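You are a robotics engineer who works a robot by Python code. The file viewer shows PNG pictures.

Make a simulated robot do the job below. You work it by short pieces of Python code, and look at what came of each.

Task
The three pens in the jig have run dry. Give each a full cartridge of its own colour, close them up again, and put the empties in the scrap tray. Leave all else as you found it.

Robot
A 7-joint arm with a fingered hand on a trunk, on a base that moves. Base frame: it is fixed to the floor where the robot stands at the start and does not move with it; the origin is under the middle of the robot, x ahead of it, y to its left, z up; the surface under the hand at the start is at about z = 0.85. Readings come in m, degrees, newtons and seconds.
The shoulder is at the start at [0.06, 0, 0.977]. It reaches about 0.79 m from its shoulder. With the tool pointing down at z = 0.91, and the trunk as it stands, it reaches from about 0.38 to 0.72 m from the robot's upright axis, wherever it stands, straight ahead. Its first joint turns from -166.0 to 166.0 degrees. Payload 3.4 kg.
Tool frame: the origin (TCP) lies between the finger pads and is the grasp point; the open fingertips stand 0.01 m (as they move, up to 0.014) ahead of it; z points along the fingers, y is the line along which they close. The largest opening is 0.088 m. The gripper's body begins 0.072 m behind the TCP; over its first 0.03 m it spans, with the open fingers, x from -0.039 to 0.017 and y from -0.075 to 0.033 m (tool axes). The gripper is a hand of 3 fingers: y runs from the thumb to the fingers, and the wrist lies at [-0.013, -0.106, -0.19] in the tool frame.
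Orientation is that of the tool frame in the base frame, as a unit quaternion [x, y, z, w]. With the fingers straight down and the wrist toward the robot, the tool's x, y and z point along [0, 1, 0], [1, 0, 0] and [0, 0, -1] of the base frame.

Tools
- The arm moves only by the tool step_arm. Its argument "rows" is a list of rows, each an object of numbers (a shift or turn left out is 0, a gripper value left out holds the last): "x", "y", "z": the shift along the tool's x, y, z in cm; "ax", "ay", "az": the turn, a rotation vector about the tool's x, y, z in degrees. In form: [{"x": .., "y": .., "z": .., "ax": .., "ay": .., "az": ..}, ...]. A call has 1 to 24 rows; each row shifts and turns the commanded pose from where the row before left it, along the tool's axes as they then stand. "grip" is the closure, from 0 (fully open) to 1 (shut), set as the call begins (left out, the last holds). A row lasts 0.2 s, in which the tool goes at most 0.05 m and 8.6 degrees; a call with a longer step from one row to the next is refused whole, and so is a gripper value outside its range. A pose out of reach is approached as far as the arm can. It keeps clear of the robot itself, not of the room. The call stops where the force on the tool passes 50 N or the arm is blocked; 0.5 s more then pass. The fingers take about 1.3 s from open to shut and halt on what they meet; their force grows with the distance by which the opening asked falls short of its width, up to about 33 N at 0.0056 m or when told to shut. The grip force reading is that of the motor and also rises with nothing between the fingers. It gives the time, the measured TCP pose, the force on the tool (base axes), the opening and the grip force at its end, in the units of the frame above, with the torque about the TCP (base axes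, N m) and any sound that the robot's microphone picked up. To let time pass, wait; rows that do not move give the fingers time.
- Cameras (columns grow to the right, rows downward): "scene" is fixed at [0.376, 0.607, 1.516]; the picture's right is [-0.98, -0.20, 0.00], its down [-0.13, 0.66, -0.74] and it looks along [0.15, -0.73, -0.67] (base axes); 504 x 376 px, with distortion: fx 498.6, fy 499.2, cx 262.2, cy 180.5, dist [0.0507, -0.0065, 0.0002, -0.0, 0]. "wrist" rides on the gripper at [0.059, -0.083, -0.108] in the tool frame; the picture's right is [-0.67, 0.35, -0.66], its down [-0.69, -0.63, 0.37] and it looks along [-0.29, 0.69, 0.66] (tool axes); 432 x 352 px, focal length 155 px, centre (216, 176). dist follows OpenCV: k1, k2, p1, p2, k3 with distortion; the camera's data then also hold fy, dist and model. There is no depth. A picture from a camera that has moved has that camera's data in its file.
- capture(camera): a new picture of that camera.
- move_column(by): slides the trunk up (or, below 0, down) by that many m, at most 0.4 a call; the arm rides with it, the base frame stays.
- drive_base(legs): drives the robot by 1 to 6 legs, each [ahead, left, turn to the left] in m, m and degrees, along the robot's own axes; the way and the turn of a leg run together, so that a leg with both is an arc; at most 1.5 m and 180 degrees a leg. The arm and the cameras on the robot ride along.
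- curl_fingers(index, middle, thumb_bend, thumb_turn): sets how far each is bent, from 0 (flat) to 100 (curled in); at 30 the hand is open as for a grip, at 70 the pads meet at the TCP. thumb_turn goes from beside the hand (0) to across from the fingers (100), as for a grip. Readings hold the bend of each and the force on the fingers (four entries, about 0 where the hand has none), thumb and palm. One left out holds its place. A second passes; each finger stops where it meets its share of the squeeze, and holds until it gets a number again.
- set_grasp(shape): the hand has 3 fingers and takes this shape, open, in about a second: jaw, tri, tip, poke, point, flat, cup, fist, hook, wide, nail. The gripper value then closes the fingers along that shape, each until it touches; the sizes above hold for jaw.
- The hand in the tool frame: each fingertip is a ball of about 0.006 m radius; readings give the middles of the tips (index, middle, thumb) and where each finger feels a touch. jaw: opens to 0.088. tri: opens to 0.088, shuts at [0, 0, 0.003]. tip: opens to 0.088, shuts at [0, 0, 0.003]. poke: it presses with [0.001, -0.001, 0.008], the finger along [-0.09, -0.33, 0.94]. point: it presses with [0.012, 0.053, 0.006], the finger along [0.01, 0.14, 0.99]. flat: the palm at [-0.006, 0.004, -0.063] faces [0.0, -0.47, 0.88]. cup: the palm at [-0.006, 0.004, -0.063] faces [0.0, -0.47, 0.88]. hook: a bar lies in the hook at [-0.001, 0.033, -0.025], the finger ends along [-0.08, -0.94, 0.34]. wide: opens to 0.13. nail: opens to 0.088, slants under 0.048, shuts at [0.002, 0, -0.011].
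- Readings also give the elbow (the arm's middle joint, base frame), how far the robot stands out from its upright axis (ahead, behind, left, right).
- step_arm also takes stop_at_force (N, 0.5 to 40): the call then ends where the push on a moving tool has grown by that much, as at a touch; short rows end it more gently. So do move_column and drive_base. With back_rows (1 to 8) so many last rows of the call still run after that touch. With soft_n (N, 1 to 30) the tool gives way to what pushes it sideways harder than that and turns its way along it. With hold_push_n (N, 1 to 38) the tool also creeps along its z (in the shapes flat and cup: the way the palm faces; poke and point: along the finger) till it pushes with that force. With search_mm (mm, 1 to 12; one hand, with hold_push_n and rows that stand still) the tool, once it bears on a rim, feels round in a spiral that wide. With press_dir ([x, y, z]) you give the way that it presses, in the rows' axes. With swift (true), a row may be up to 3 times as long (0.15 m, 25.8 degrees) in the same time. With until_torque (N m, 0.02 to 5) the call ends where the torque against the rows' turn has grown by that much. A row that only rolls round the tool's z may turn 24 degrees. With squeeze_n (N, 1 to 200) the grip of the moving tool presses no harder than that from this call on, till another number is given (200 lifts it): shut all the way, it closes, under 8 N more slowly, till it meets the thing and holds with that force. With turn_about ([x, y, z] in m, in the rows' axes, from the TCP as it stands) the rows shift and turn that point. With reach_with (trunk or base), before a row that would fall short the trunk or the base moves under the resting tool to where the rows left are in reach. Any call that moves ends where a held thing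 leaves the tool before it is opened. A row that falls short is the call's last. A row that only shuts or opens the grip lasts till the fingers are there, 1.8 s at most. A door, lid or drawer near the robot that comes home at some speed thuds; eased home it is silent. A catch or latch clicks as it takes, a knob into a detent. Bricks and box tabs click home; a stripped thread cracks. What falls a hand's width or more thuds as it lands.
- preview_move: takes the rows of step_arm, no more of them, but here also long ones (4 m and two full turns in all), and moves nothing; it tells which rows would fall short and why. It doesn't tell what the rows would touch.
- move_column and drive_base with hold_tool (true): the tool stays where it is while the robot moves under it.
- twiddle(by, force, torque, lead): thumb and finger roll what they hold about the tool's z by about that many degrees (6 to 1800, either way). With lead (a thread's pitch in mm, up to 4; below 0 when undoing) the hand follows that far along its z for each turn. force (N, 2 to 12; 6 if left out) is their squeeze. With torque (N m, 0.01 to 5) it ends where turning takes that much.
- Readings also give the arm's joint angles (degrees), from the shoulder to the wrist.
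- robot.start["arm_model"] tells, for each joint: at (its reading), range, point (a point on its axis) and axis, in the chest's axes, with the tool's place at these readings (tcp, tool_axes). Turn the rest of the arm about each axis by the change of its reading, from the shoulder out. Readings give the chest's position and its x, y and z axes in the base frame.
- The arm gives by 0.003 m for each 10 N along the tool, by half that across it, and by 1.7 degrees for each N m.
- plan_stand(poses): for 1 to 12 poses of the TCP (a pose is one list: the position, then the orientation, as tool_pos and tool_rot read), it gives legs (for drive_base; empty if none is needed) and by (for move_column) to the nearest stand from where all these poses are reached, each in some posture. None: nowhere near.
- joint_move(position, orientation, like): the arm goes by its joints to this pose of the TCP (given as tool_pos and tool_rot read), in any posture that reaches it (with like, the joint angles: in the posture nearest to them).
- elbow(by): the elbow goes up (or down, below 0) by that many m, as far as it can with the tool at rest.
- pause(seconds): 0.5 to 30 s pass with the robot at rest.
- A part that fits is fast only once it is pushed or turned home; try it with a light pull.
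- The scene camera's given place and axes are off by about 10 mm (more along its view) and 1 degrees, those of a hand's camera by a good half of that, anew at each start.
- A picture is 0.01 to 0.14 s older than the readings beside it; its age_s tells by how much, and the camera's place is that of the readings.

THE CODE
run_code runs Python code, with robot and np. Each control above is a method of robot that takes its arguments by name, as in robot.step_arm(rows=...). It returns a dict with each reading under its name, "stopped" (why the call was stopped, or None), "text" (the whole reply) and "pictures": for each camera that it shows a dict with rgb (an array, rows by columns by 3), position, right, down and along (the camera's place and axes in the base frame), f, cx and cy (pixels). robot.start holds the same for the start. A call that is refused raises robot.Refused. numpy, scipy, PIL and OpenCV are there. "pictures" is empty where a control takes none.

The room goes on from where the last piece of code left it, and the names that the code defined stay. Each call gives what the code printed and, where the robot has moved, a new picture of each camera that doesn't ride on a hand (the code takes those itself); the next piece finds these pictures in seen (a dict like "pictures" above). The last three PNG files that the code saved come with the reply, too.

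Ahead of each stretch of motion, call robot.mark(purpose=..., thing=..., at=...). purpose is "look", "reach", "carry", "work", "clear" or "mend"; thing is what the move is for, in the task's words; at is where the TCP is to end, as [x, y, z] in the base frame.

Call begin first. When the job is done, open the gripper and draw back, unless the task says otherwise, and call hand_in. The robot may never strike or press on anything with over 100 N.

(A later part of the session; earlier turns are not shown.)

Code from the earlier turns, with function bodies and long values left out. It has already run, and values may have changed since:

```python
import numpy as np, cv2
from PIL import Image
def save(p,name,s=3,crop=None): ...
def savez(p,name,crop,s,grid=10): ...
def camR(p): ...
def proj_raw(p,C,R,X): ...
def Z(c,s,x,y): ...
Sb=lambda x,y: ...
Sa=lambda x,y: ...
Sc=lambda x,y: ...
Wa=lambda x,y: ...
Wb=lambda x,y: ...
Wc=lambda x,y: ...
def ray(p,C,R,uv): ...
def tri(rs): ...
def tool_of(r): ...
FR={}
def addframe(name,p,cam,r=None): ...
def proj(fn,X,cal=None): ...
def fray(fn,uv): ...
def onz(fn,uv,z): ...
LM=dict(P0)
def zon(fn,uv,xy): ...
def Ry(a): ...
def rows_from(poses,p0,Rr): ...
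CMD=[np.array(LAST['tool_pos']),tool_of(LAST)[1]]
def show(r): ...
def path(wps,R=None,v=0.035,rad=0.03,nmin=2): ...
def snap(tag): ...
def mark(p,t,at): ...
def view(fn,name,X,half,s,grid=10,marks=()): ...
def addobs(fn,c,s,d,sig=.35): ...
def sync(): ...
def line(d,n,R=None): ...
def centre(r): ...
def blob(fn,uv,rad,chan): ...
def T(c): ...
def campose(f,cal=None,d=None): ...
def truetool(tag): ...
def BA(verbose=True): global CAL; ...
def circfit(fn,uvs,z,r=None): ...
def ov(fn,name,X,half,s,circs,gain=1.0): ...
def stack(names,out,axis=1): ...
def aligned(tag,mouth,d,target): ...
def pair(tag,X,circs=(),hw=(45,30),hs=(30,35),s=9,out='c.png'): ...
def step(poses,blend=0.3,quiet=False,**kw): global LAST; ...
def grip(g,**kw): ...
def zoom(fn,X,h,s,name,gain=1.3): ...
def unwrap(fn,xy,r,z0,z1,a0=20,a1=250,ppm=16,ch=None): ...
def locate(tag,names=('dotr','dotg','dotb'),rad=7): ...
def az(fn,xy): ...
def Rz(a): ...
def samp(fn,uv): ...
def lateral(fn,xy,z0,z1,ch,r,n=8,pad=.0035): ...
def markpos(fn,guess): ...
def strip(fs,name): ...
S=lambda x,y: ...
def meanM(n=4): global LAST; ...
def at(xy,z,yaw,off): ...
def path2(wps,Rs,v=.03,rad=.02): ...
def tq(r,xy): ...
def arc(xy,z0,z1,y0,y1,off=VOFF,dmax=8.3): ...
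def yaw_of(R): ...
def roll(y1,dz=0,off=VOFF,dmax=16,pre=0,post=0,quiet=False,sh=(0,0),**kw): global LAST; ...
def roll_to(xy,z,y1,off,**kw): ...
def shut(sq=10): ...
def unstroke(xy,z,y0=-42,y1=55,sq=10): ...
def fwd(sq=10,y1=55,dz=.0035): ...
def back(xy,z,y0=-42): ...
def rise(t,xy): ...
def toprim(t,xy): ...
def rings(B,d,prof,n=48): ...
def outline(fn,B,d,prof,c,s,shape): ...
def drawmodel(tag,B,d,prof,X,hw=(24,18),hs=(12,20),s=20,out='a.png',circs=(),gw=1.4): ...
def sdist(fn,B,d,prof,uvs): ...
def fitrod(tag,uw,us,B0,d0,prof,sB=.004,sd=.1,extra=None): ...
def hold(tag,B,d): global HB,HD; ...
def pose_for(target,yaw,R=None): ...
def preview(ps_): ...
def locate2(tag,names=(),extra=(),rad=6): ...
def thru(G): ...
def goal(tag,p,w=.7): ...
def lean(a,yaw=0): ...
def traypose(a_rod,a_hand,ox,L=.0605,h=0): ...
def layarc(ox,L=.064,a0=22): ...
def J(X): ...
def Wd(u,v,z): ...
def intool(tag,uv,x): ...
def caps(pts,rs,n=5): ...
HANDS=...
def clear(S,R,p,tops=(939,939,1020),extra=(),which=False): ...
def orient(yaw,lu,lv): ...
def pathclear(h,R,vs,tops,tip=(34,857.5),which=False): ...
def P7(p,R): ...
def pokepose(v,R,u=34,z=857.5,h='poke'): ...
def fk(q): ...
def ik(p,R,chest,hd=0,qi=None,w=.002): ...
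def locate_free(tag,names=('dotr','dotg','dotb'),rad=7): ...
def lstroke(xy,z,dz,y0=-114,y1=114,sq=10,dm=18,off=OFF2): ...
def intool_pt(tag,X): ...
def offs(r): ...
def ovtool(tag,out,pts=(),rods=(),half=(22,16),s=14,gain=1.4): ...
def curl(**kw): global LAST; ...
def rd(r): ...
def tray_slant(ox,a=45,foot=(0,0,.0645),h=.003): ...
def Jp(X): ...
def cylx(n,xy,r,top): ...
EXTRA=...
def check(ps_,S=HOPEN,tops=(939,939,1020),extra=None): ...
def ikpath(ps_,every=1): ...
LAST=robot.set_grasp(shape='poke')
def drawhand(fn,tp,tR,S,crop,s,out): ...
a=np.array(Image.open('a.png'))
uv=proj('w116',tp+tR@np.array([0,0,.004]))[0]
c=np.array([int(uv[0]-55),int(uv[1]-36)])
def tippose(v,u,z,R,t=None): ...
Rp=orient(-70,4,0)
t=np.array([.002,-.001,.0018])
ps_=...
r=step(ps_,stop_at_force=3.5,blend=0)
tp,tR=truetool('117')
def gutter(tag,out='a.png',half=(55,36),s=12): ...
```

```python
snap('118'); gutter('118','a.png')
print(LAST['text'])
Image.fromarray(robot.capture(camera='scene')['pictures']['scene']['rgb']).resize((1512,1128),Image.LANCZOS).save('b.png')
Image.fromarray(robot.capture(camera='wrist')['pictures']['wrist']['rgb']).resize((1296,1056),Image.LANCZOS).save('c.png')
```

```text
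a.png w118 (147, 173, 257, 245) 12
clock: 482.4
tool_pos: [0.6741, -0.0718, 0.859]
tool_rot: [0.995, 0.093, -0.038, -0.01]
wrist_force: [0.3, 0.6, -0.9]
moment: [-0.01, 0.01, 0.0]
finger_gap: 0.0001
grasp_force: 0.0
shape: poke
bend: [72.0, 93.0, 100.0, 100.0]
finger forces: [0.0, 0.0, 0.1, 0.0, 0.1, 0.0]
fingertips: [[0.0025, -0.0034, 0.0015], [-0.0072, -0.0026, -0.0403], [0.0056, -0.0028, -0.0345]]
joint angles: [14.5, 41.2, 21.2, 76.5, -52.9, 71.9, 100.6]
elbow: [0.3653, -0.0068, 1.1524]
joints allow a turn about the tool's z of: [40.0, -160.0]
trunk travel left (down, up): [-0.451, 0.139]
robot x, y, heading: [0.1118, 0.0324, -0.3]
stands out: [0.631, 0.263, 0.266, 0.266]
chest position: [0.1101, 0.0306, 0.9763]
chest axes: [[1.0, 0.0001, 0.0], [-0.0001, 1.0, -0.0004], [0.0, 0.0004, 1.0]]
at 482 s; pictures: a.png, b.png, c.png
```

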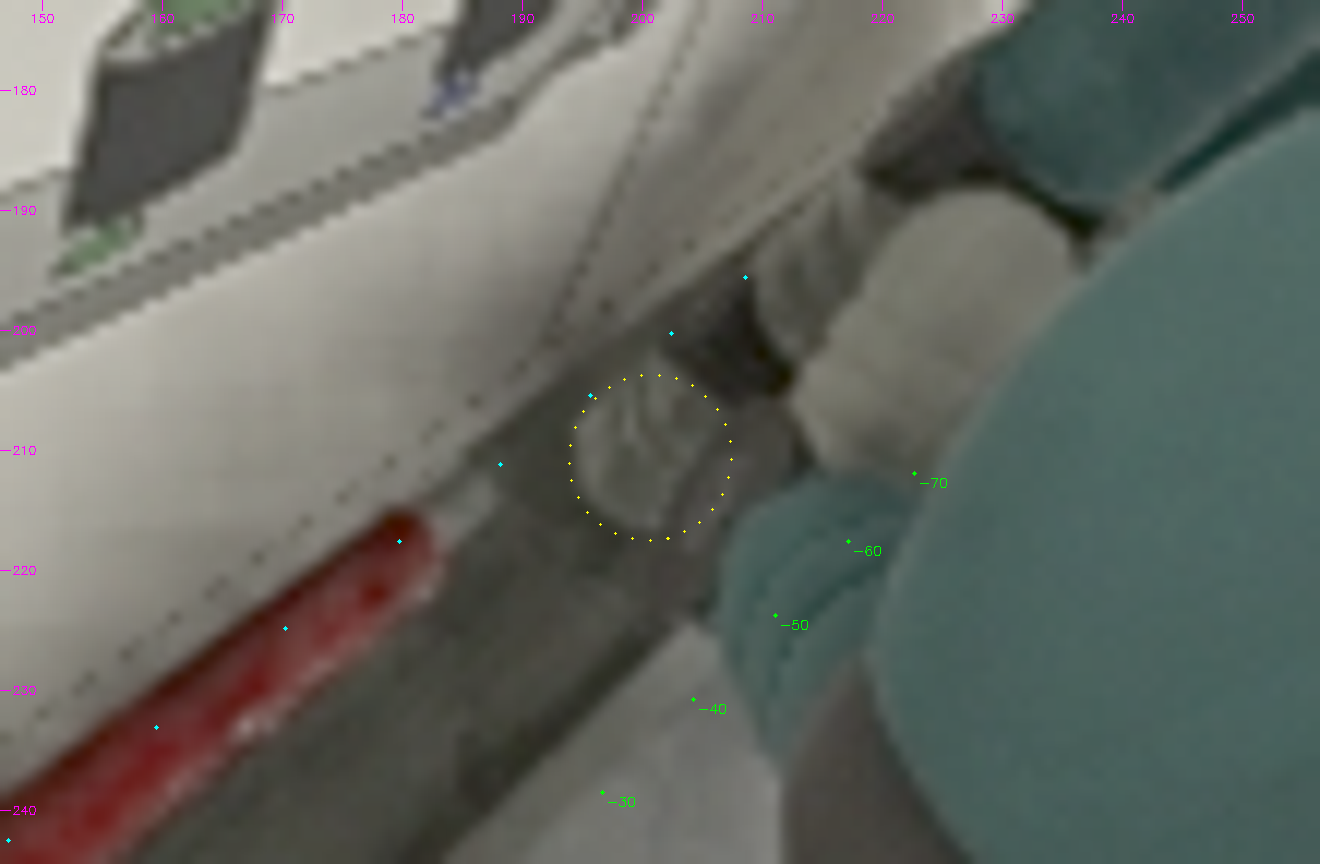

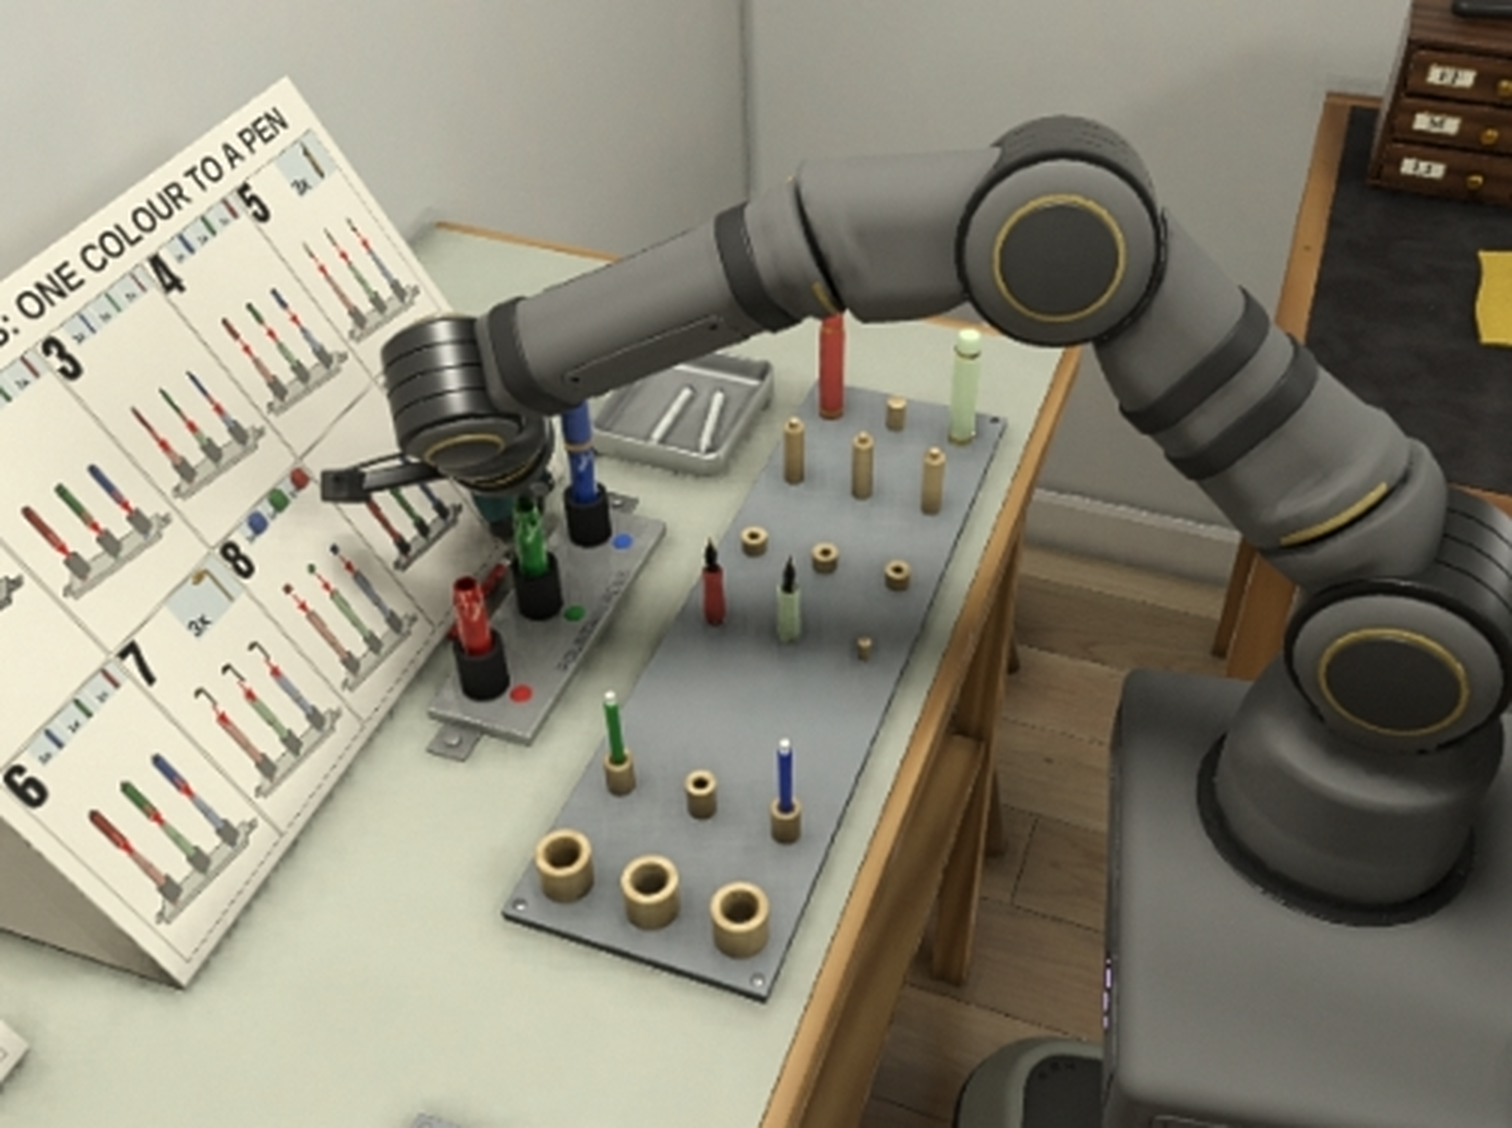

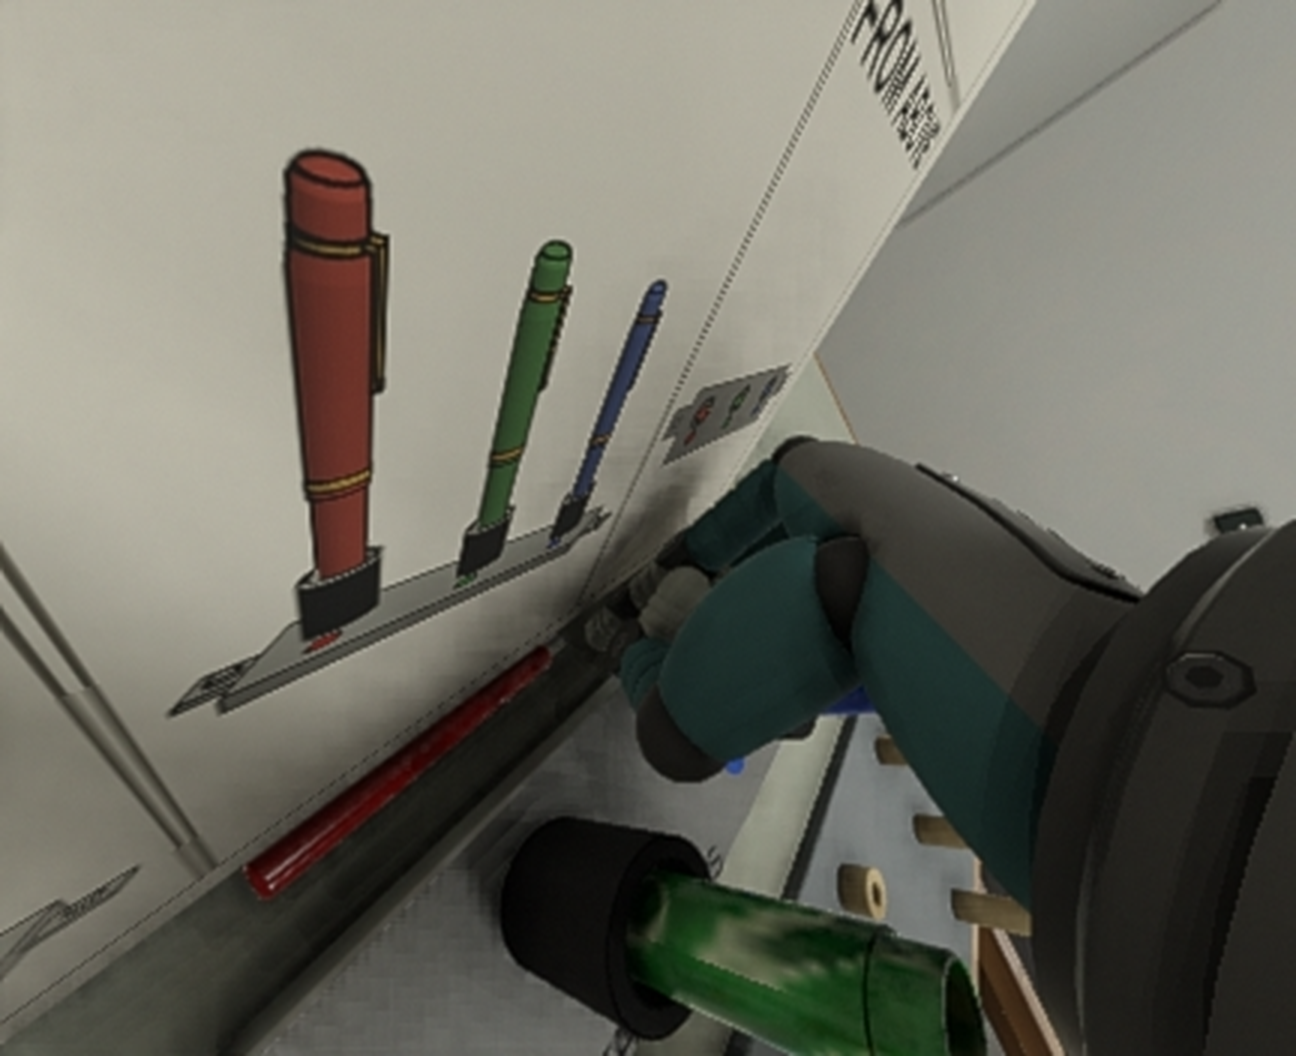

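```python
t=np.array([.0025,-.0034,.0015])
print(J(CMD[0]+CMD[1]@t), J(np.array(LAST['tool_pos'])+tool_of(LAST)[1]@t))
ps=[tippose(-48.5,39.5,857,Rp,t),tippose(-47.5,41,856.8,Rp,t),tippose(-44,41,856.8,Rp,t),tippose(-39,41,856.8,Rp,t),tippose(-34,41,856.8,Rp,t)]
check(ps,HANDS['poke'][0])
mark('mend','fallen red cartridge',ps[-1][0])
r=step(ps,stop_at_force=3,blend=0); rd(r)
print(J(np.array(r['tool_pos'])+tool_of(r)[1]@np.array(r['fingertips'][0])))
snap('119'); gutter('119','a.png')
```

```text
[ 38.7 -49.6 857.5] [ 37.6 -48.8 857.4]
least gap (np.float64(-3.7), 'board', array([2., 2., 2.])) row 1
t 483.9 pos [ 0.6788 -0.0682  0.8583] cmd [ 0.6782 -0.0681  0.8584] rot [ -2.1   4.2 -69.9] F [-0.3, 0.1, 2.0] M [0.03, 0.0, 0.0] gap 0.0001 gf 0.1 ff [2.2, 0.0, 0.1, 0.0, 0.1, 0.0] stopped stopped in row 5: the force on the tool changed by as much as was asked; the commanded pose now lies on the row's line, as far along as the tool got {}
t 483.9 bend [71.0, 93.0, 100.0, 100.0] ff [2.2, 0.0, 0.1, 0.0, 0.1, 0.0] F [-0.3, 0.1, 2.0] tips [[1.7, -0.9, 2.1], [-7.2, -2.6, -40.3], [5.6, -2.8, -34.5]] touch [[5.0, 2.3, 6.8], None, None] stopped in row 5: the force on the tool changed by as much as was asked; the commanded pose now lies on the row's line, as far along as the tool got 
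[ 41.7 -47.1 856.1]
a.png w119 (148, 174, 258, 246) 12
at 484 s; pictures: scene, a.png
```

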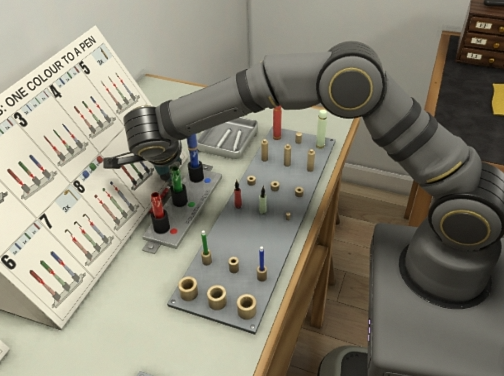

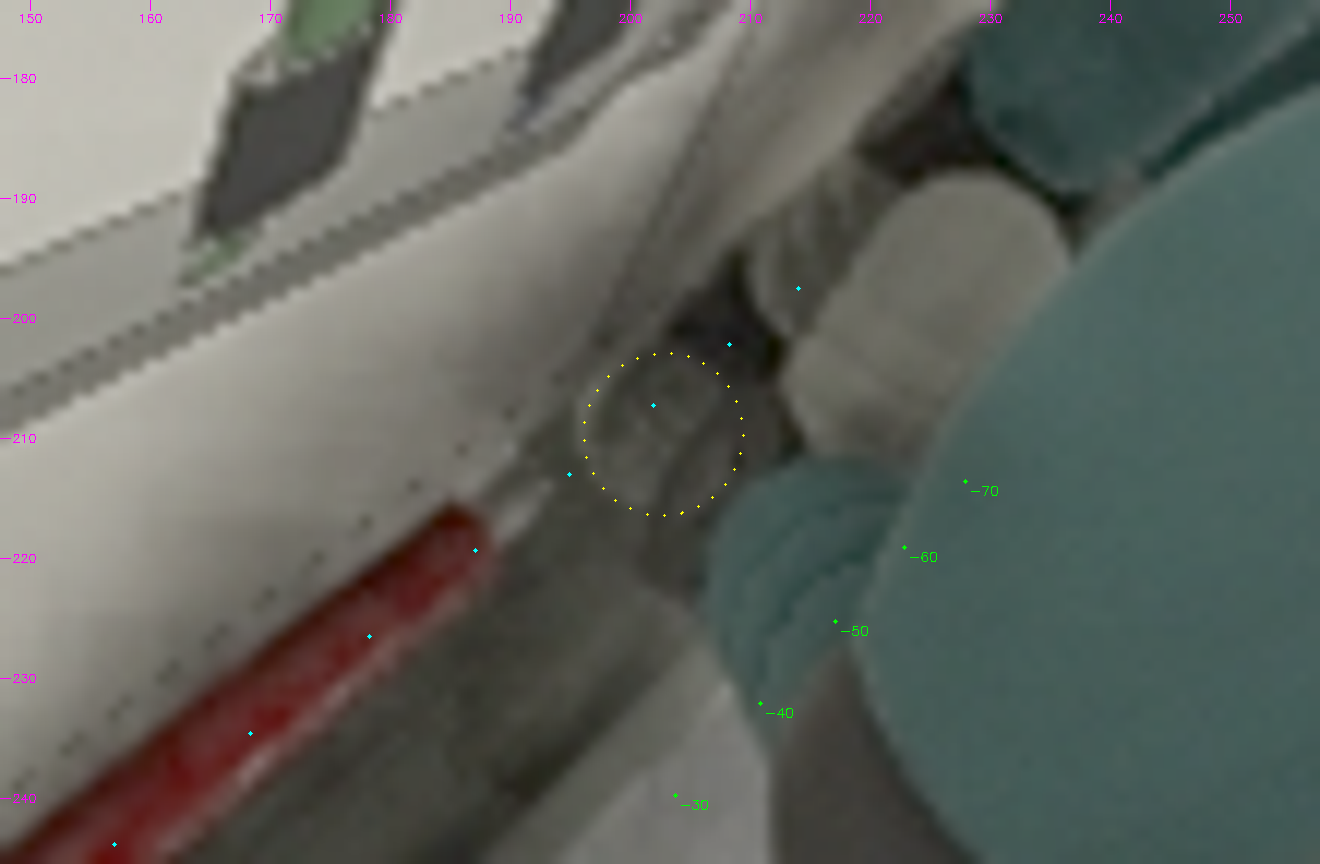

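```python
print(J(CMD[0]+CMD[1]@t))
ps=[tippose(-42,39.5,857.8,Rp,t),tippose(-38,39.5,857.6,Rp,t),tippose(-33,39.5,857.5,Rp,t),tippose(-28,39.5,857.5,Rp,t),tippose(-23,39.5,857.5,Rp,t)]
mark('mend','fallen red cartridge',ps[-1][0])
r=step(ps,stop_at_force=4,blend=0); rd(r)
print(J(np.array(r['tool_pos'])+tool_of(r)[1]@np.array(r['fingertips'][0])))
snap('120'); gutter('120','a.png')
```

```text
[ 41.  -44.4 856.8]
t 485.6 pos [ 0.6804 -0.0491  0.8602] cmd [ 0.6802 -0.0467  0.8591] rot [ -2.1   4.2 -69.9] F [0.4, -1.6, 3.1] M [-0.03, 0.0, 0.02] gap 0.0001 gf 0.1 ff [2.9, 0.0, 0.0, 0.0, 0.0, 0.1] stopped None {}
t 485.6 bend [70.0, 93.0, 100.0, 100.0] ff [2.9, 0.0, 0.0, 0.0, 0.0, 0.1] F [0.4, -1.6, 3.1] tips [[0.6, 2.8, 2.7], [-7.2, -2.6, -40.3], [5.6, -2.8, -34.5]] touch [[4.5, 4.5, 9.5], None, None] None 
[ 40.3 -31.8 857.4]
a.png w120 (147, 175, 257, 247) 12
at 486 s; pictures: scene, a.png
```

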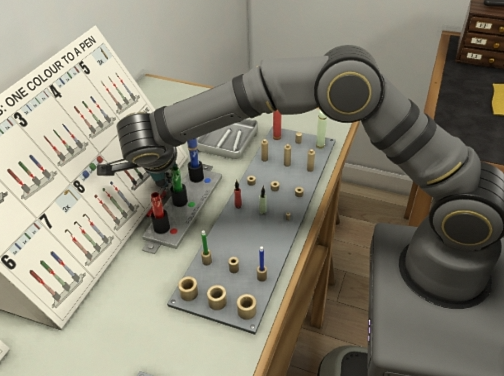

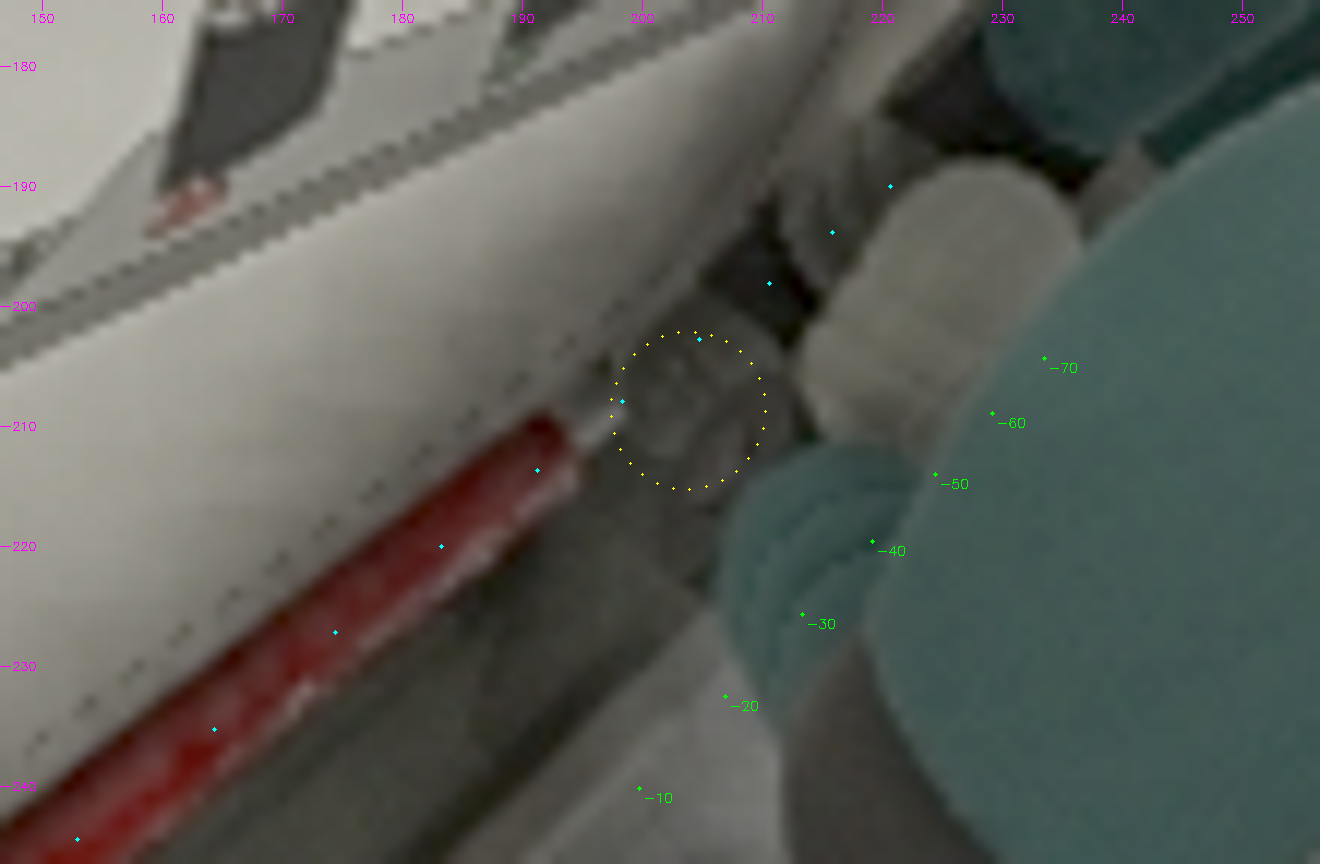

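```python
ps=[tippose(v,39.5,858.3,Rp,t) for v in np.arange(-18,43,5)]
S=HANDS['poke'][0]; S2=S[S[:,2]<-12]
check(ps,S2); check([tippose(v,39.5,858.3,Rp,t) for v in np.arange(40,130,5)],S2)
mark('mend','fallen red cartridge',ps[-1][0])
r=step(ps,stop_at_force=4,blend=0); rd(r)
print(J(np.array(r['tool_pos'])+tool_of(r)[1]@np.array(r['fingertips'][0])))
snap('121'); gutter('121','a.png')
```

```text
least gap (np.float64(0.6), 'board', array([  3.,   8., -13.])) row 0
least gap (np.float64(0.6), 'board', array([  3.,   8., -13.])) row 0
t 488.8 pos [0.6907 0.0159 0.8592] cmd [0.6908 0.0174 0.8599] rot [ -2.    4.2 -69.9] F [1.2, -0.2, 3.4] M [0.0, -0.04, 0.01] gap 0.0001 gf 0.1 ff [3.4, 0.0, 0.0, 0.0, 0.0, 0.0] stopped None {}
t 488.8 bend [70.0, 93.0, 100.0, 100.0] ff [3.4, 0.0, 0.0, 0.0, 0.0, 0.0] F [1.2, -0.2, 3.4] tips [[1.1, 2.3, 2.0], [-7.2, -2.6, -40.3], [5.6, -2.8, -34.5]] touch [[3.5, 4.6, 9.3], None, None] None 
[ 40.3  34.6 857.1]
a.png w121 (148, 175, 258, 247) 12
at 489 s; pictures: scene, a.png
```

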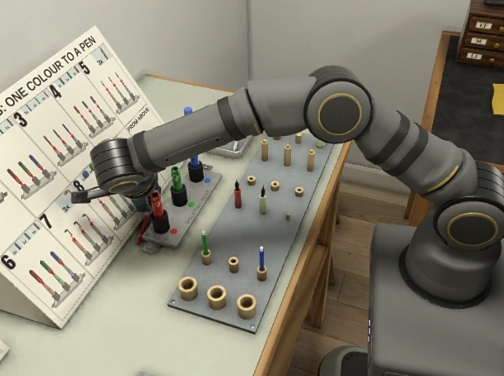

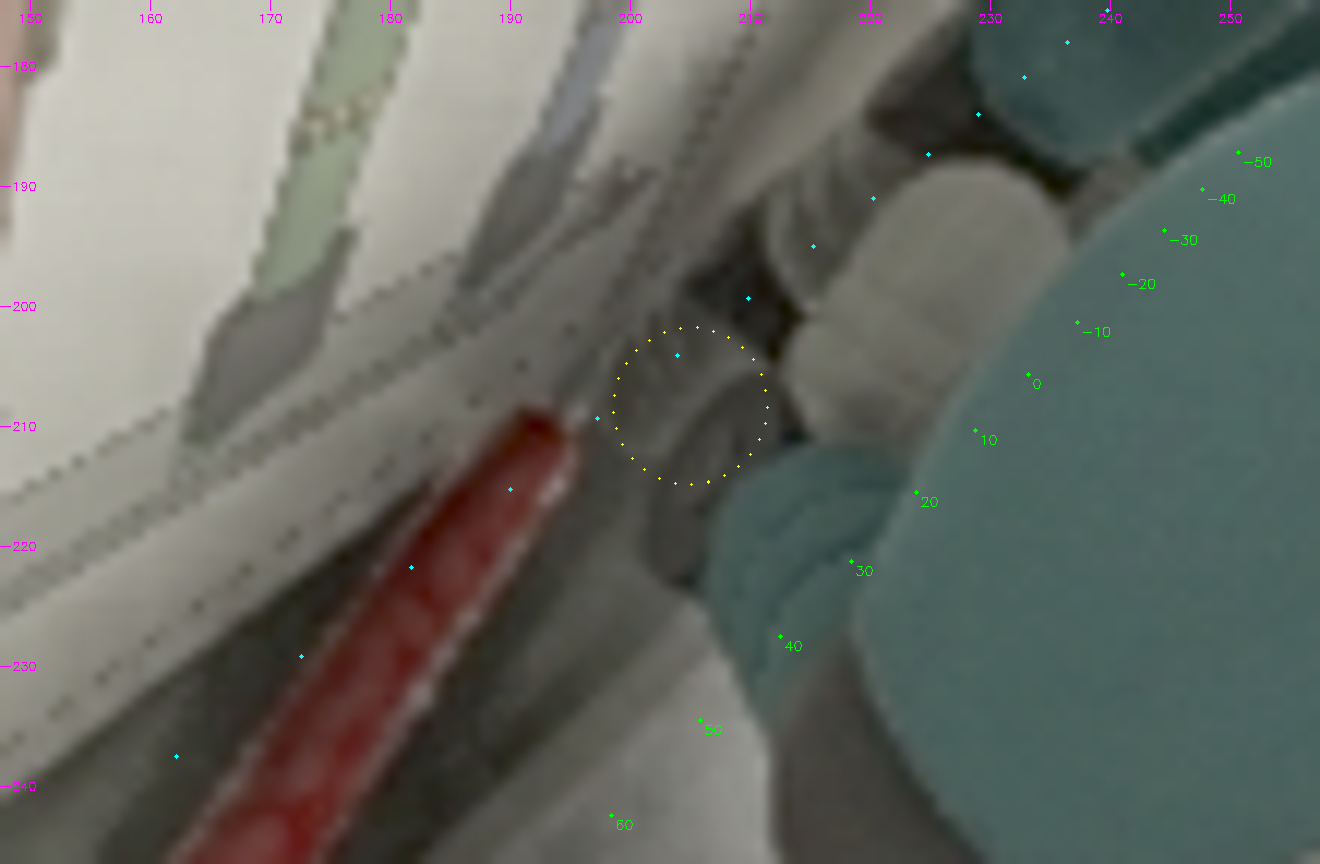

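```python
X=Wd(.033,.085,.854)
view('w121','a.png',X,(70,60),8); view('s121','b.png',X,(32,30),16)
```

```text
a.png w121 (93, 194, 233, 314) 8
b.png s121 (109, 201, 173, 261) 16
at 489 s; pictures: a.png, b.png
```

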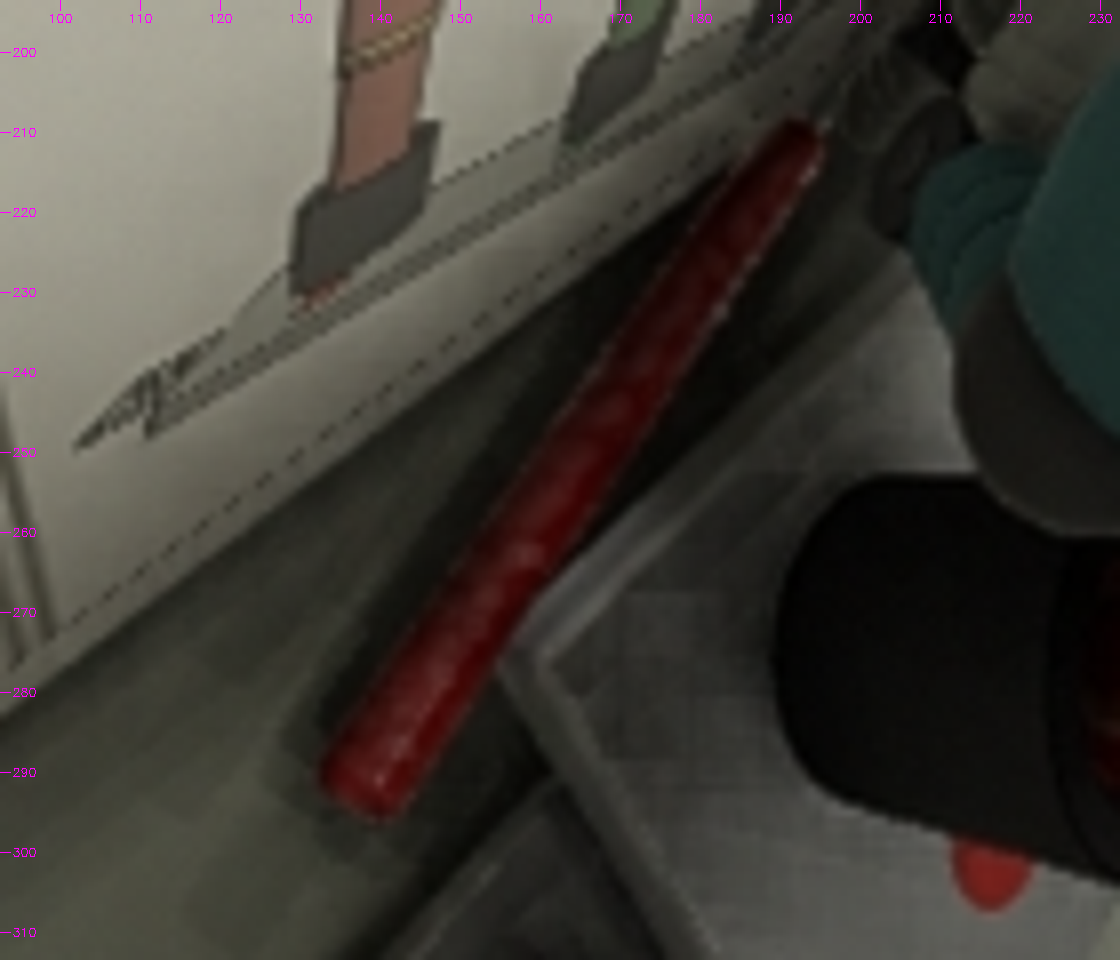

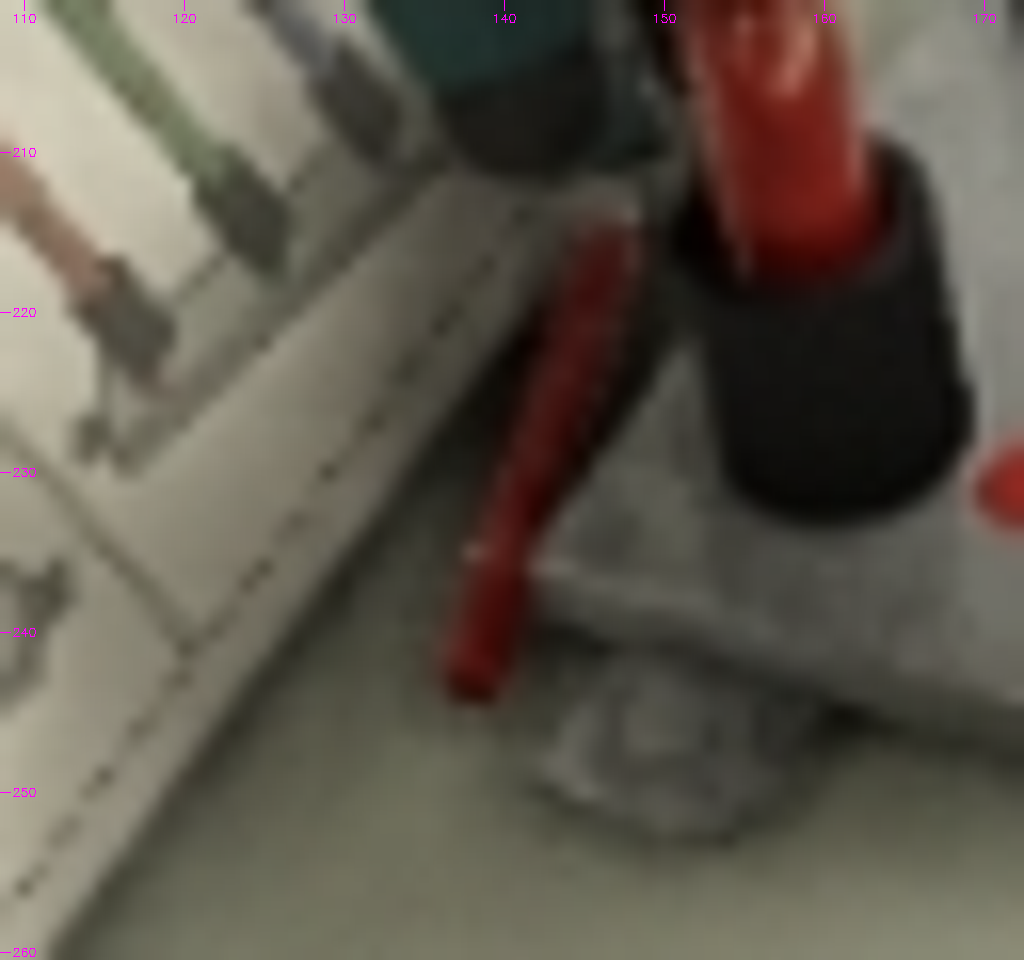

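```python
cw=(93,194); cs=(109,201)
for nm,w,s_ in (('shoulder',(802,135),(612,240)),('bottom',(362,790),(470,680))):
    uw=Z(cw,8,*w); us=Z(cs,16,*s_)
    print(nm,'w',J(onz('w121',uw,.8537)),'s',J(onz('s121',us,.8537)),'tri',J(tri([fray('w121',uw),fray('s121',us)])[0]))
print('jig corner top',J(onz('w121',Z(cw,8,530,650),.860)),'tab corner',J(onz('s121',Z(cs,16,535,765),.852)),J(onz('s121',Z(cs,16,720,838),.851)),J(onz('w121',Z(cw,8,555,778),.852)))
print('board edge',J(onz('w121',Z(cw,8,200,560),.850)),J(onz('w121',Z(cw,8,600,255),.850)),J(onz('s121',Z(cs,16,200,755),.850)))
print(J(LM['dotr']),J(onz('w121',Z(cw,8,990,868),LM['dotr'][2])))
print({k:J(v if len(v)==3 else np.r_[v,0]).tolist() for k,v in LM.items()})
print(EXTRA)
```

```text
shoulder w [ 45.1  45.5 853.7] s [ 42.6  47.9 853.7] tri [ 44.6  44.6 850.9]
bottom w [ 26.2 108.5 853.7] s [ 24.5 110.4 853.7] tri [ 25.6 108.5 851.7]
jig corner top [ 27.3  96.1 860. ] tab corner [ 13.  117.3 852. ] [ -9.8 119.  851. ] [ 14.2  96.9 852. ]
board edge [ 47. 109. 850.] [ 47.2  70.6 850. ] [ 48.5 126.3 850. ]
[-23.  70. 860.] [-22.6  71.5 860. ]
{'ring1': [-104.5, 176.7, 882.0], 'ring2': [-152.3, 177.0, 882.0], 'ring3': [-200.2, 177.2, 882.0], 'cg': [-104.2, 110.6, 930.6], 'cr': [-152.3, 110.7, 930.7], 'cb': [-200.1, 110.9, 930.6], 'sp1': [-105.4, -25.5, 870.6], 'sp2': [-153.2, -25.3, 870.6], 'sp3': [-200.9, -25.0, 870.6], 'sr3': [-201.7, -93.1, 869.2], 'tp1': [-106.2, -169.8, 906.5], 'tp2': [-154.1, -169.6, 906.5], 'kp1': [-106.8, -248.0, 878.4], 'kp3': [-202.6, -247.5, 878.4], 'screw3': [-216.8, 198.3, 857.4], 'dotr': [-23.0, 70.0, 860.0], 'dotg': [-23.5, 0.2, 860.0], 'dotb': [-24.0, -69.6, 860.0], 'jscrew': [0.8, 109.7, 853.5], 'topr': [-0.1, 69.8, 1019.5], 'jscrew2': [-1.0, -110.2, 853.5], 'kp2': [-154.7, -247.8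, 878.4], 'screw1': [-87.1, 197.5, 857.4], 'screw2': [-88.9, -277.1, 857.4], 'screw4': [-219.0, -277.0, 857.4], 'sr1': [-105.9, -93.7, 869.2], 'sr2': [-153.8, -93.4, 869.2], 'topb': [-0.9, -69.9, 1019.5], 'topg': [-0.3, -0.0, 1019.7], 'tp3': [-201.9, -169.4, 906.5]}
[('redsec', np.float64(-105.36690277601424), np.float64(-25.521282512404397), 6.5, 926), ('grnsec', np.float64(-153.16460352083635), np.float64(-25.25969717552866), 6.5, 926), ('redcap', np.float64(-106.82858535775023), np.float64(-248.00810864851033), 11, 948), ('grncap', np.float64(-202.5676595770942), np.float64(-247.52609090689532), 11, 948), ('cg', np.float64(-104.22757338478735), np.float64(110.58633925099427), 4, 931), ('cb', np.float64(-200.09783879237716), np.float64(110.8916272328259), 4, 931), ('tp1', np.float64(-106.18554897049611), np.float64(-169.77429111841224), 6, 907), ('tp2', np.float64(-154.06636093530935), np.float64(-169.60276907384778), 6, 907), ('tp3', np.float64(-201.94290078779292), np.float64(-169.3941007297894), 6, 907), ('ring1', np.float64(-104.45138170888313), np.float64(176.72020162411576), 14, 882), ('ring2', np.float64(-152.25774226345993), np.float64(176.9682337038231), 14, 882), ('ring3', np.float64(-200.16465187151957), np.float64(177.23508197539658), 14, 882)]
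at 489 s; pictures: none, as the robot has not moved
```

```python
ps=[tippose(v,39.5,859.0,Rp,t) for v in np.arange(47,103,5)]
mark('mend','fallen red cartridge',ps[-1][0])
r=step(ps,stop_at_force=3,blend=0); rd(r)
print(J(np.array(r['tool_pos'])+tool_of(r)[1]@np.array(r['fingertips'][0])))
snap('122'); X=Wd(.02,.13,.854)
view('w122','a.png',X,(80,70),7); view('s122','b.png',X,(36,32),14)
```

```text
t 492.0 pos [0.7008 0.0759 0.8604] cmd [0.7005 0.0766 0.8606] rot [ -2.1   4.3 -69.9] F [0.3, -0.5, -0.4] M [-0.03, -0.03, 0.01] gap 0.0001 gf 0.0 ff [0.0, 0.0, 0.0, 0.0, 0.0, 0.0] stopped None {}
t 492.0 bend [71.0, 93.0, 100.0, 100.0] ff [0.0, 0.0, 0.0, 0.0, 0.0, 0.0] F [0.3, -0.5, -0.4] tips [[1.5, -0.4, 1.5], [-7.2, -2.6, -40.3], [5.6, -2.8, -34.5]] touch [] None 
[ 40.   98.1 858.8]
a.png w122 (105, 182, 265, 322) 7
b.png s122 (98, 220, 170, 284) 14
at 493 s; pictures: scene, a.png, b.png
```

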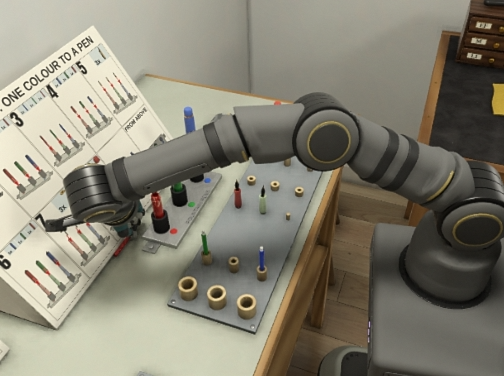

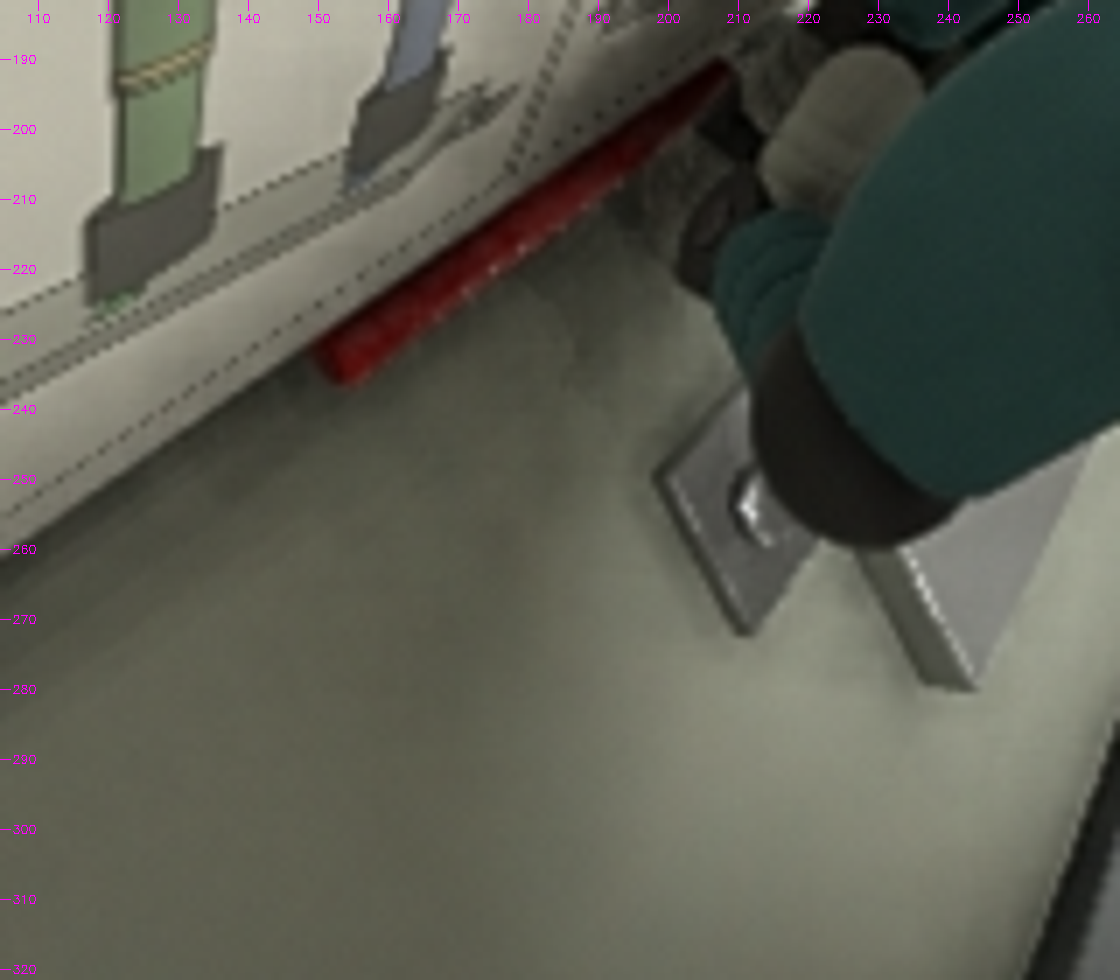

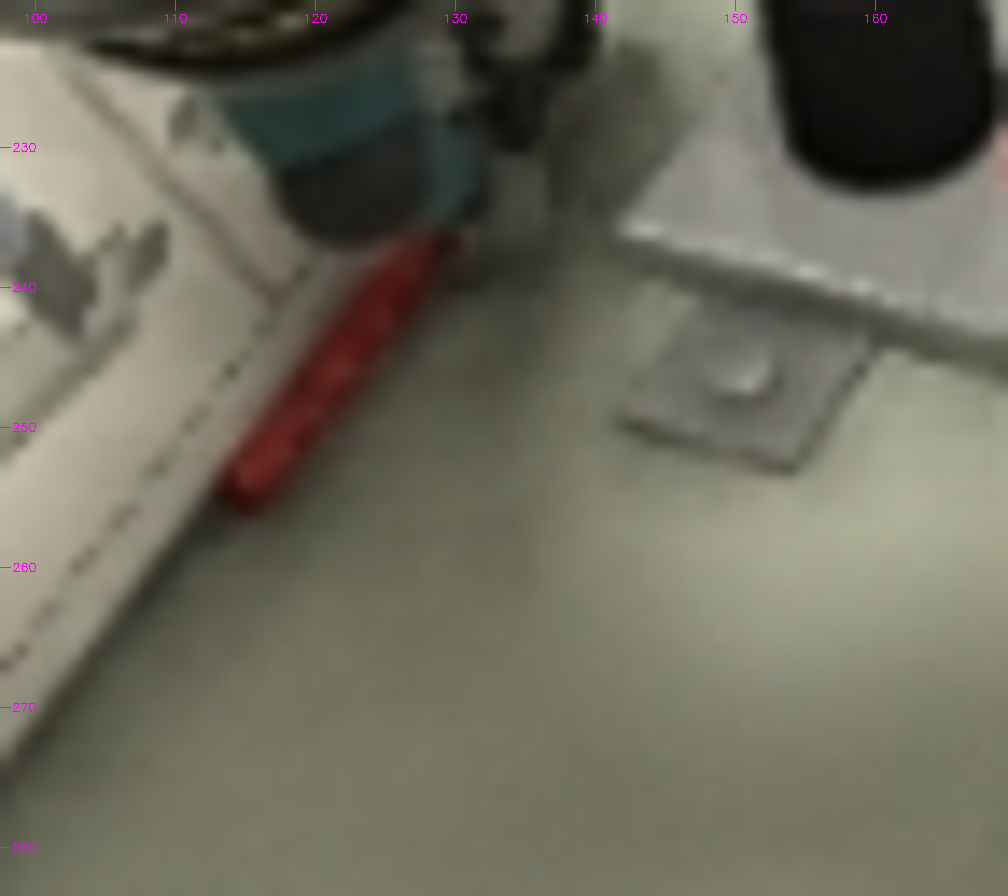

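```python
cw=(105,182); cs=(98,220)
for nm,w,s_ in (('bottom',(335,362),(240,493)),):
    uw=Z(cw,7,*w); us=Z(cs,14,*s_)
    print(nm,'w',J(onz('w122',uw,.8537)),'s',J(onz('s122',us,.8537)),'tri',J(tri([fray('w122',uw),fray('s122',us)])[0]))
print('shoulder',J(onz('w122',Z(cw,7,722,72),.8537)),J(onz('s122',Z(cs,14,430,245),.8537)))
print('jscrew',J(onz('w122',Z(cw,7,762,508),.8535)),J(onz('s122',Z(cs,14,742,368),.8535)))
print('board edge',J(onz('w122',Z(cw,7,5,555),.850)),J(onz('w122',Z(cw,7,290,365),.850)),J(onz('s122',Z(cs,14,5,755),.850)),J(onz('s122',Z(cs,14,200,515),.850)))
gutter('122','a.png')
Image.fromarray(FR['s122']['p']['rgb']).crop((0,130,260,376)).resize((1300,1230),Image.LANCZOS).save('b.png')
save(FR['w122']['p'],'c.png',3)
```

```text
bottom w [ 48.2 143.8 853.7] s [ 48.  145.5 853.7] tri [ 48.4 144.3 853.1]
shoulder [ 49.   77.8 853.7] [ 47.2 103.9 853.7]
jscrew [ -0.6 107.5 853.5] [  1.2 108.7 853.5]
board edge [ 50.8 172.2 850. ] [ 49.9 146.3 850. ] [ 54.9 185.6 850. ] [ 53.  147.6 850. ]
a.png w122 (147, 174, 257, 246) 12
at 493 s; pictures: a.png, b.png, c.png
```

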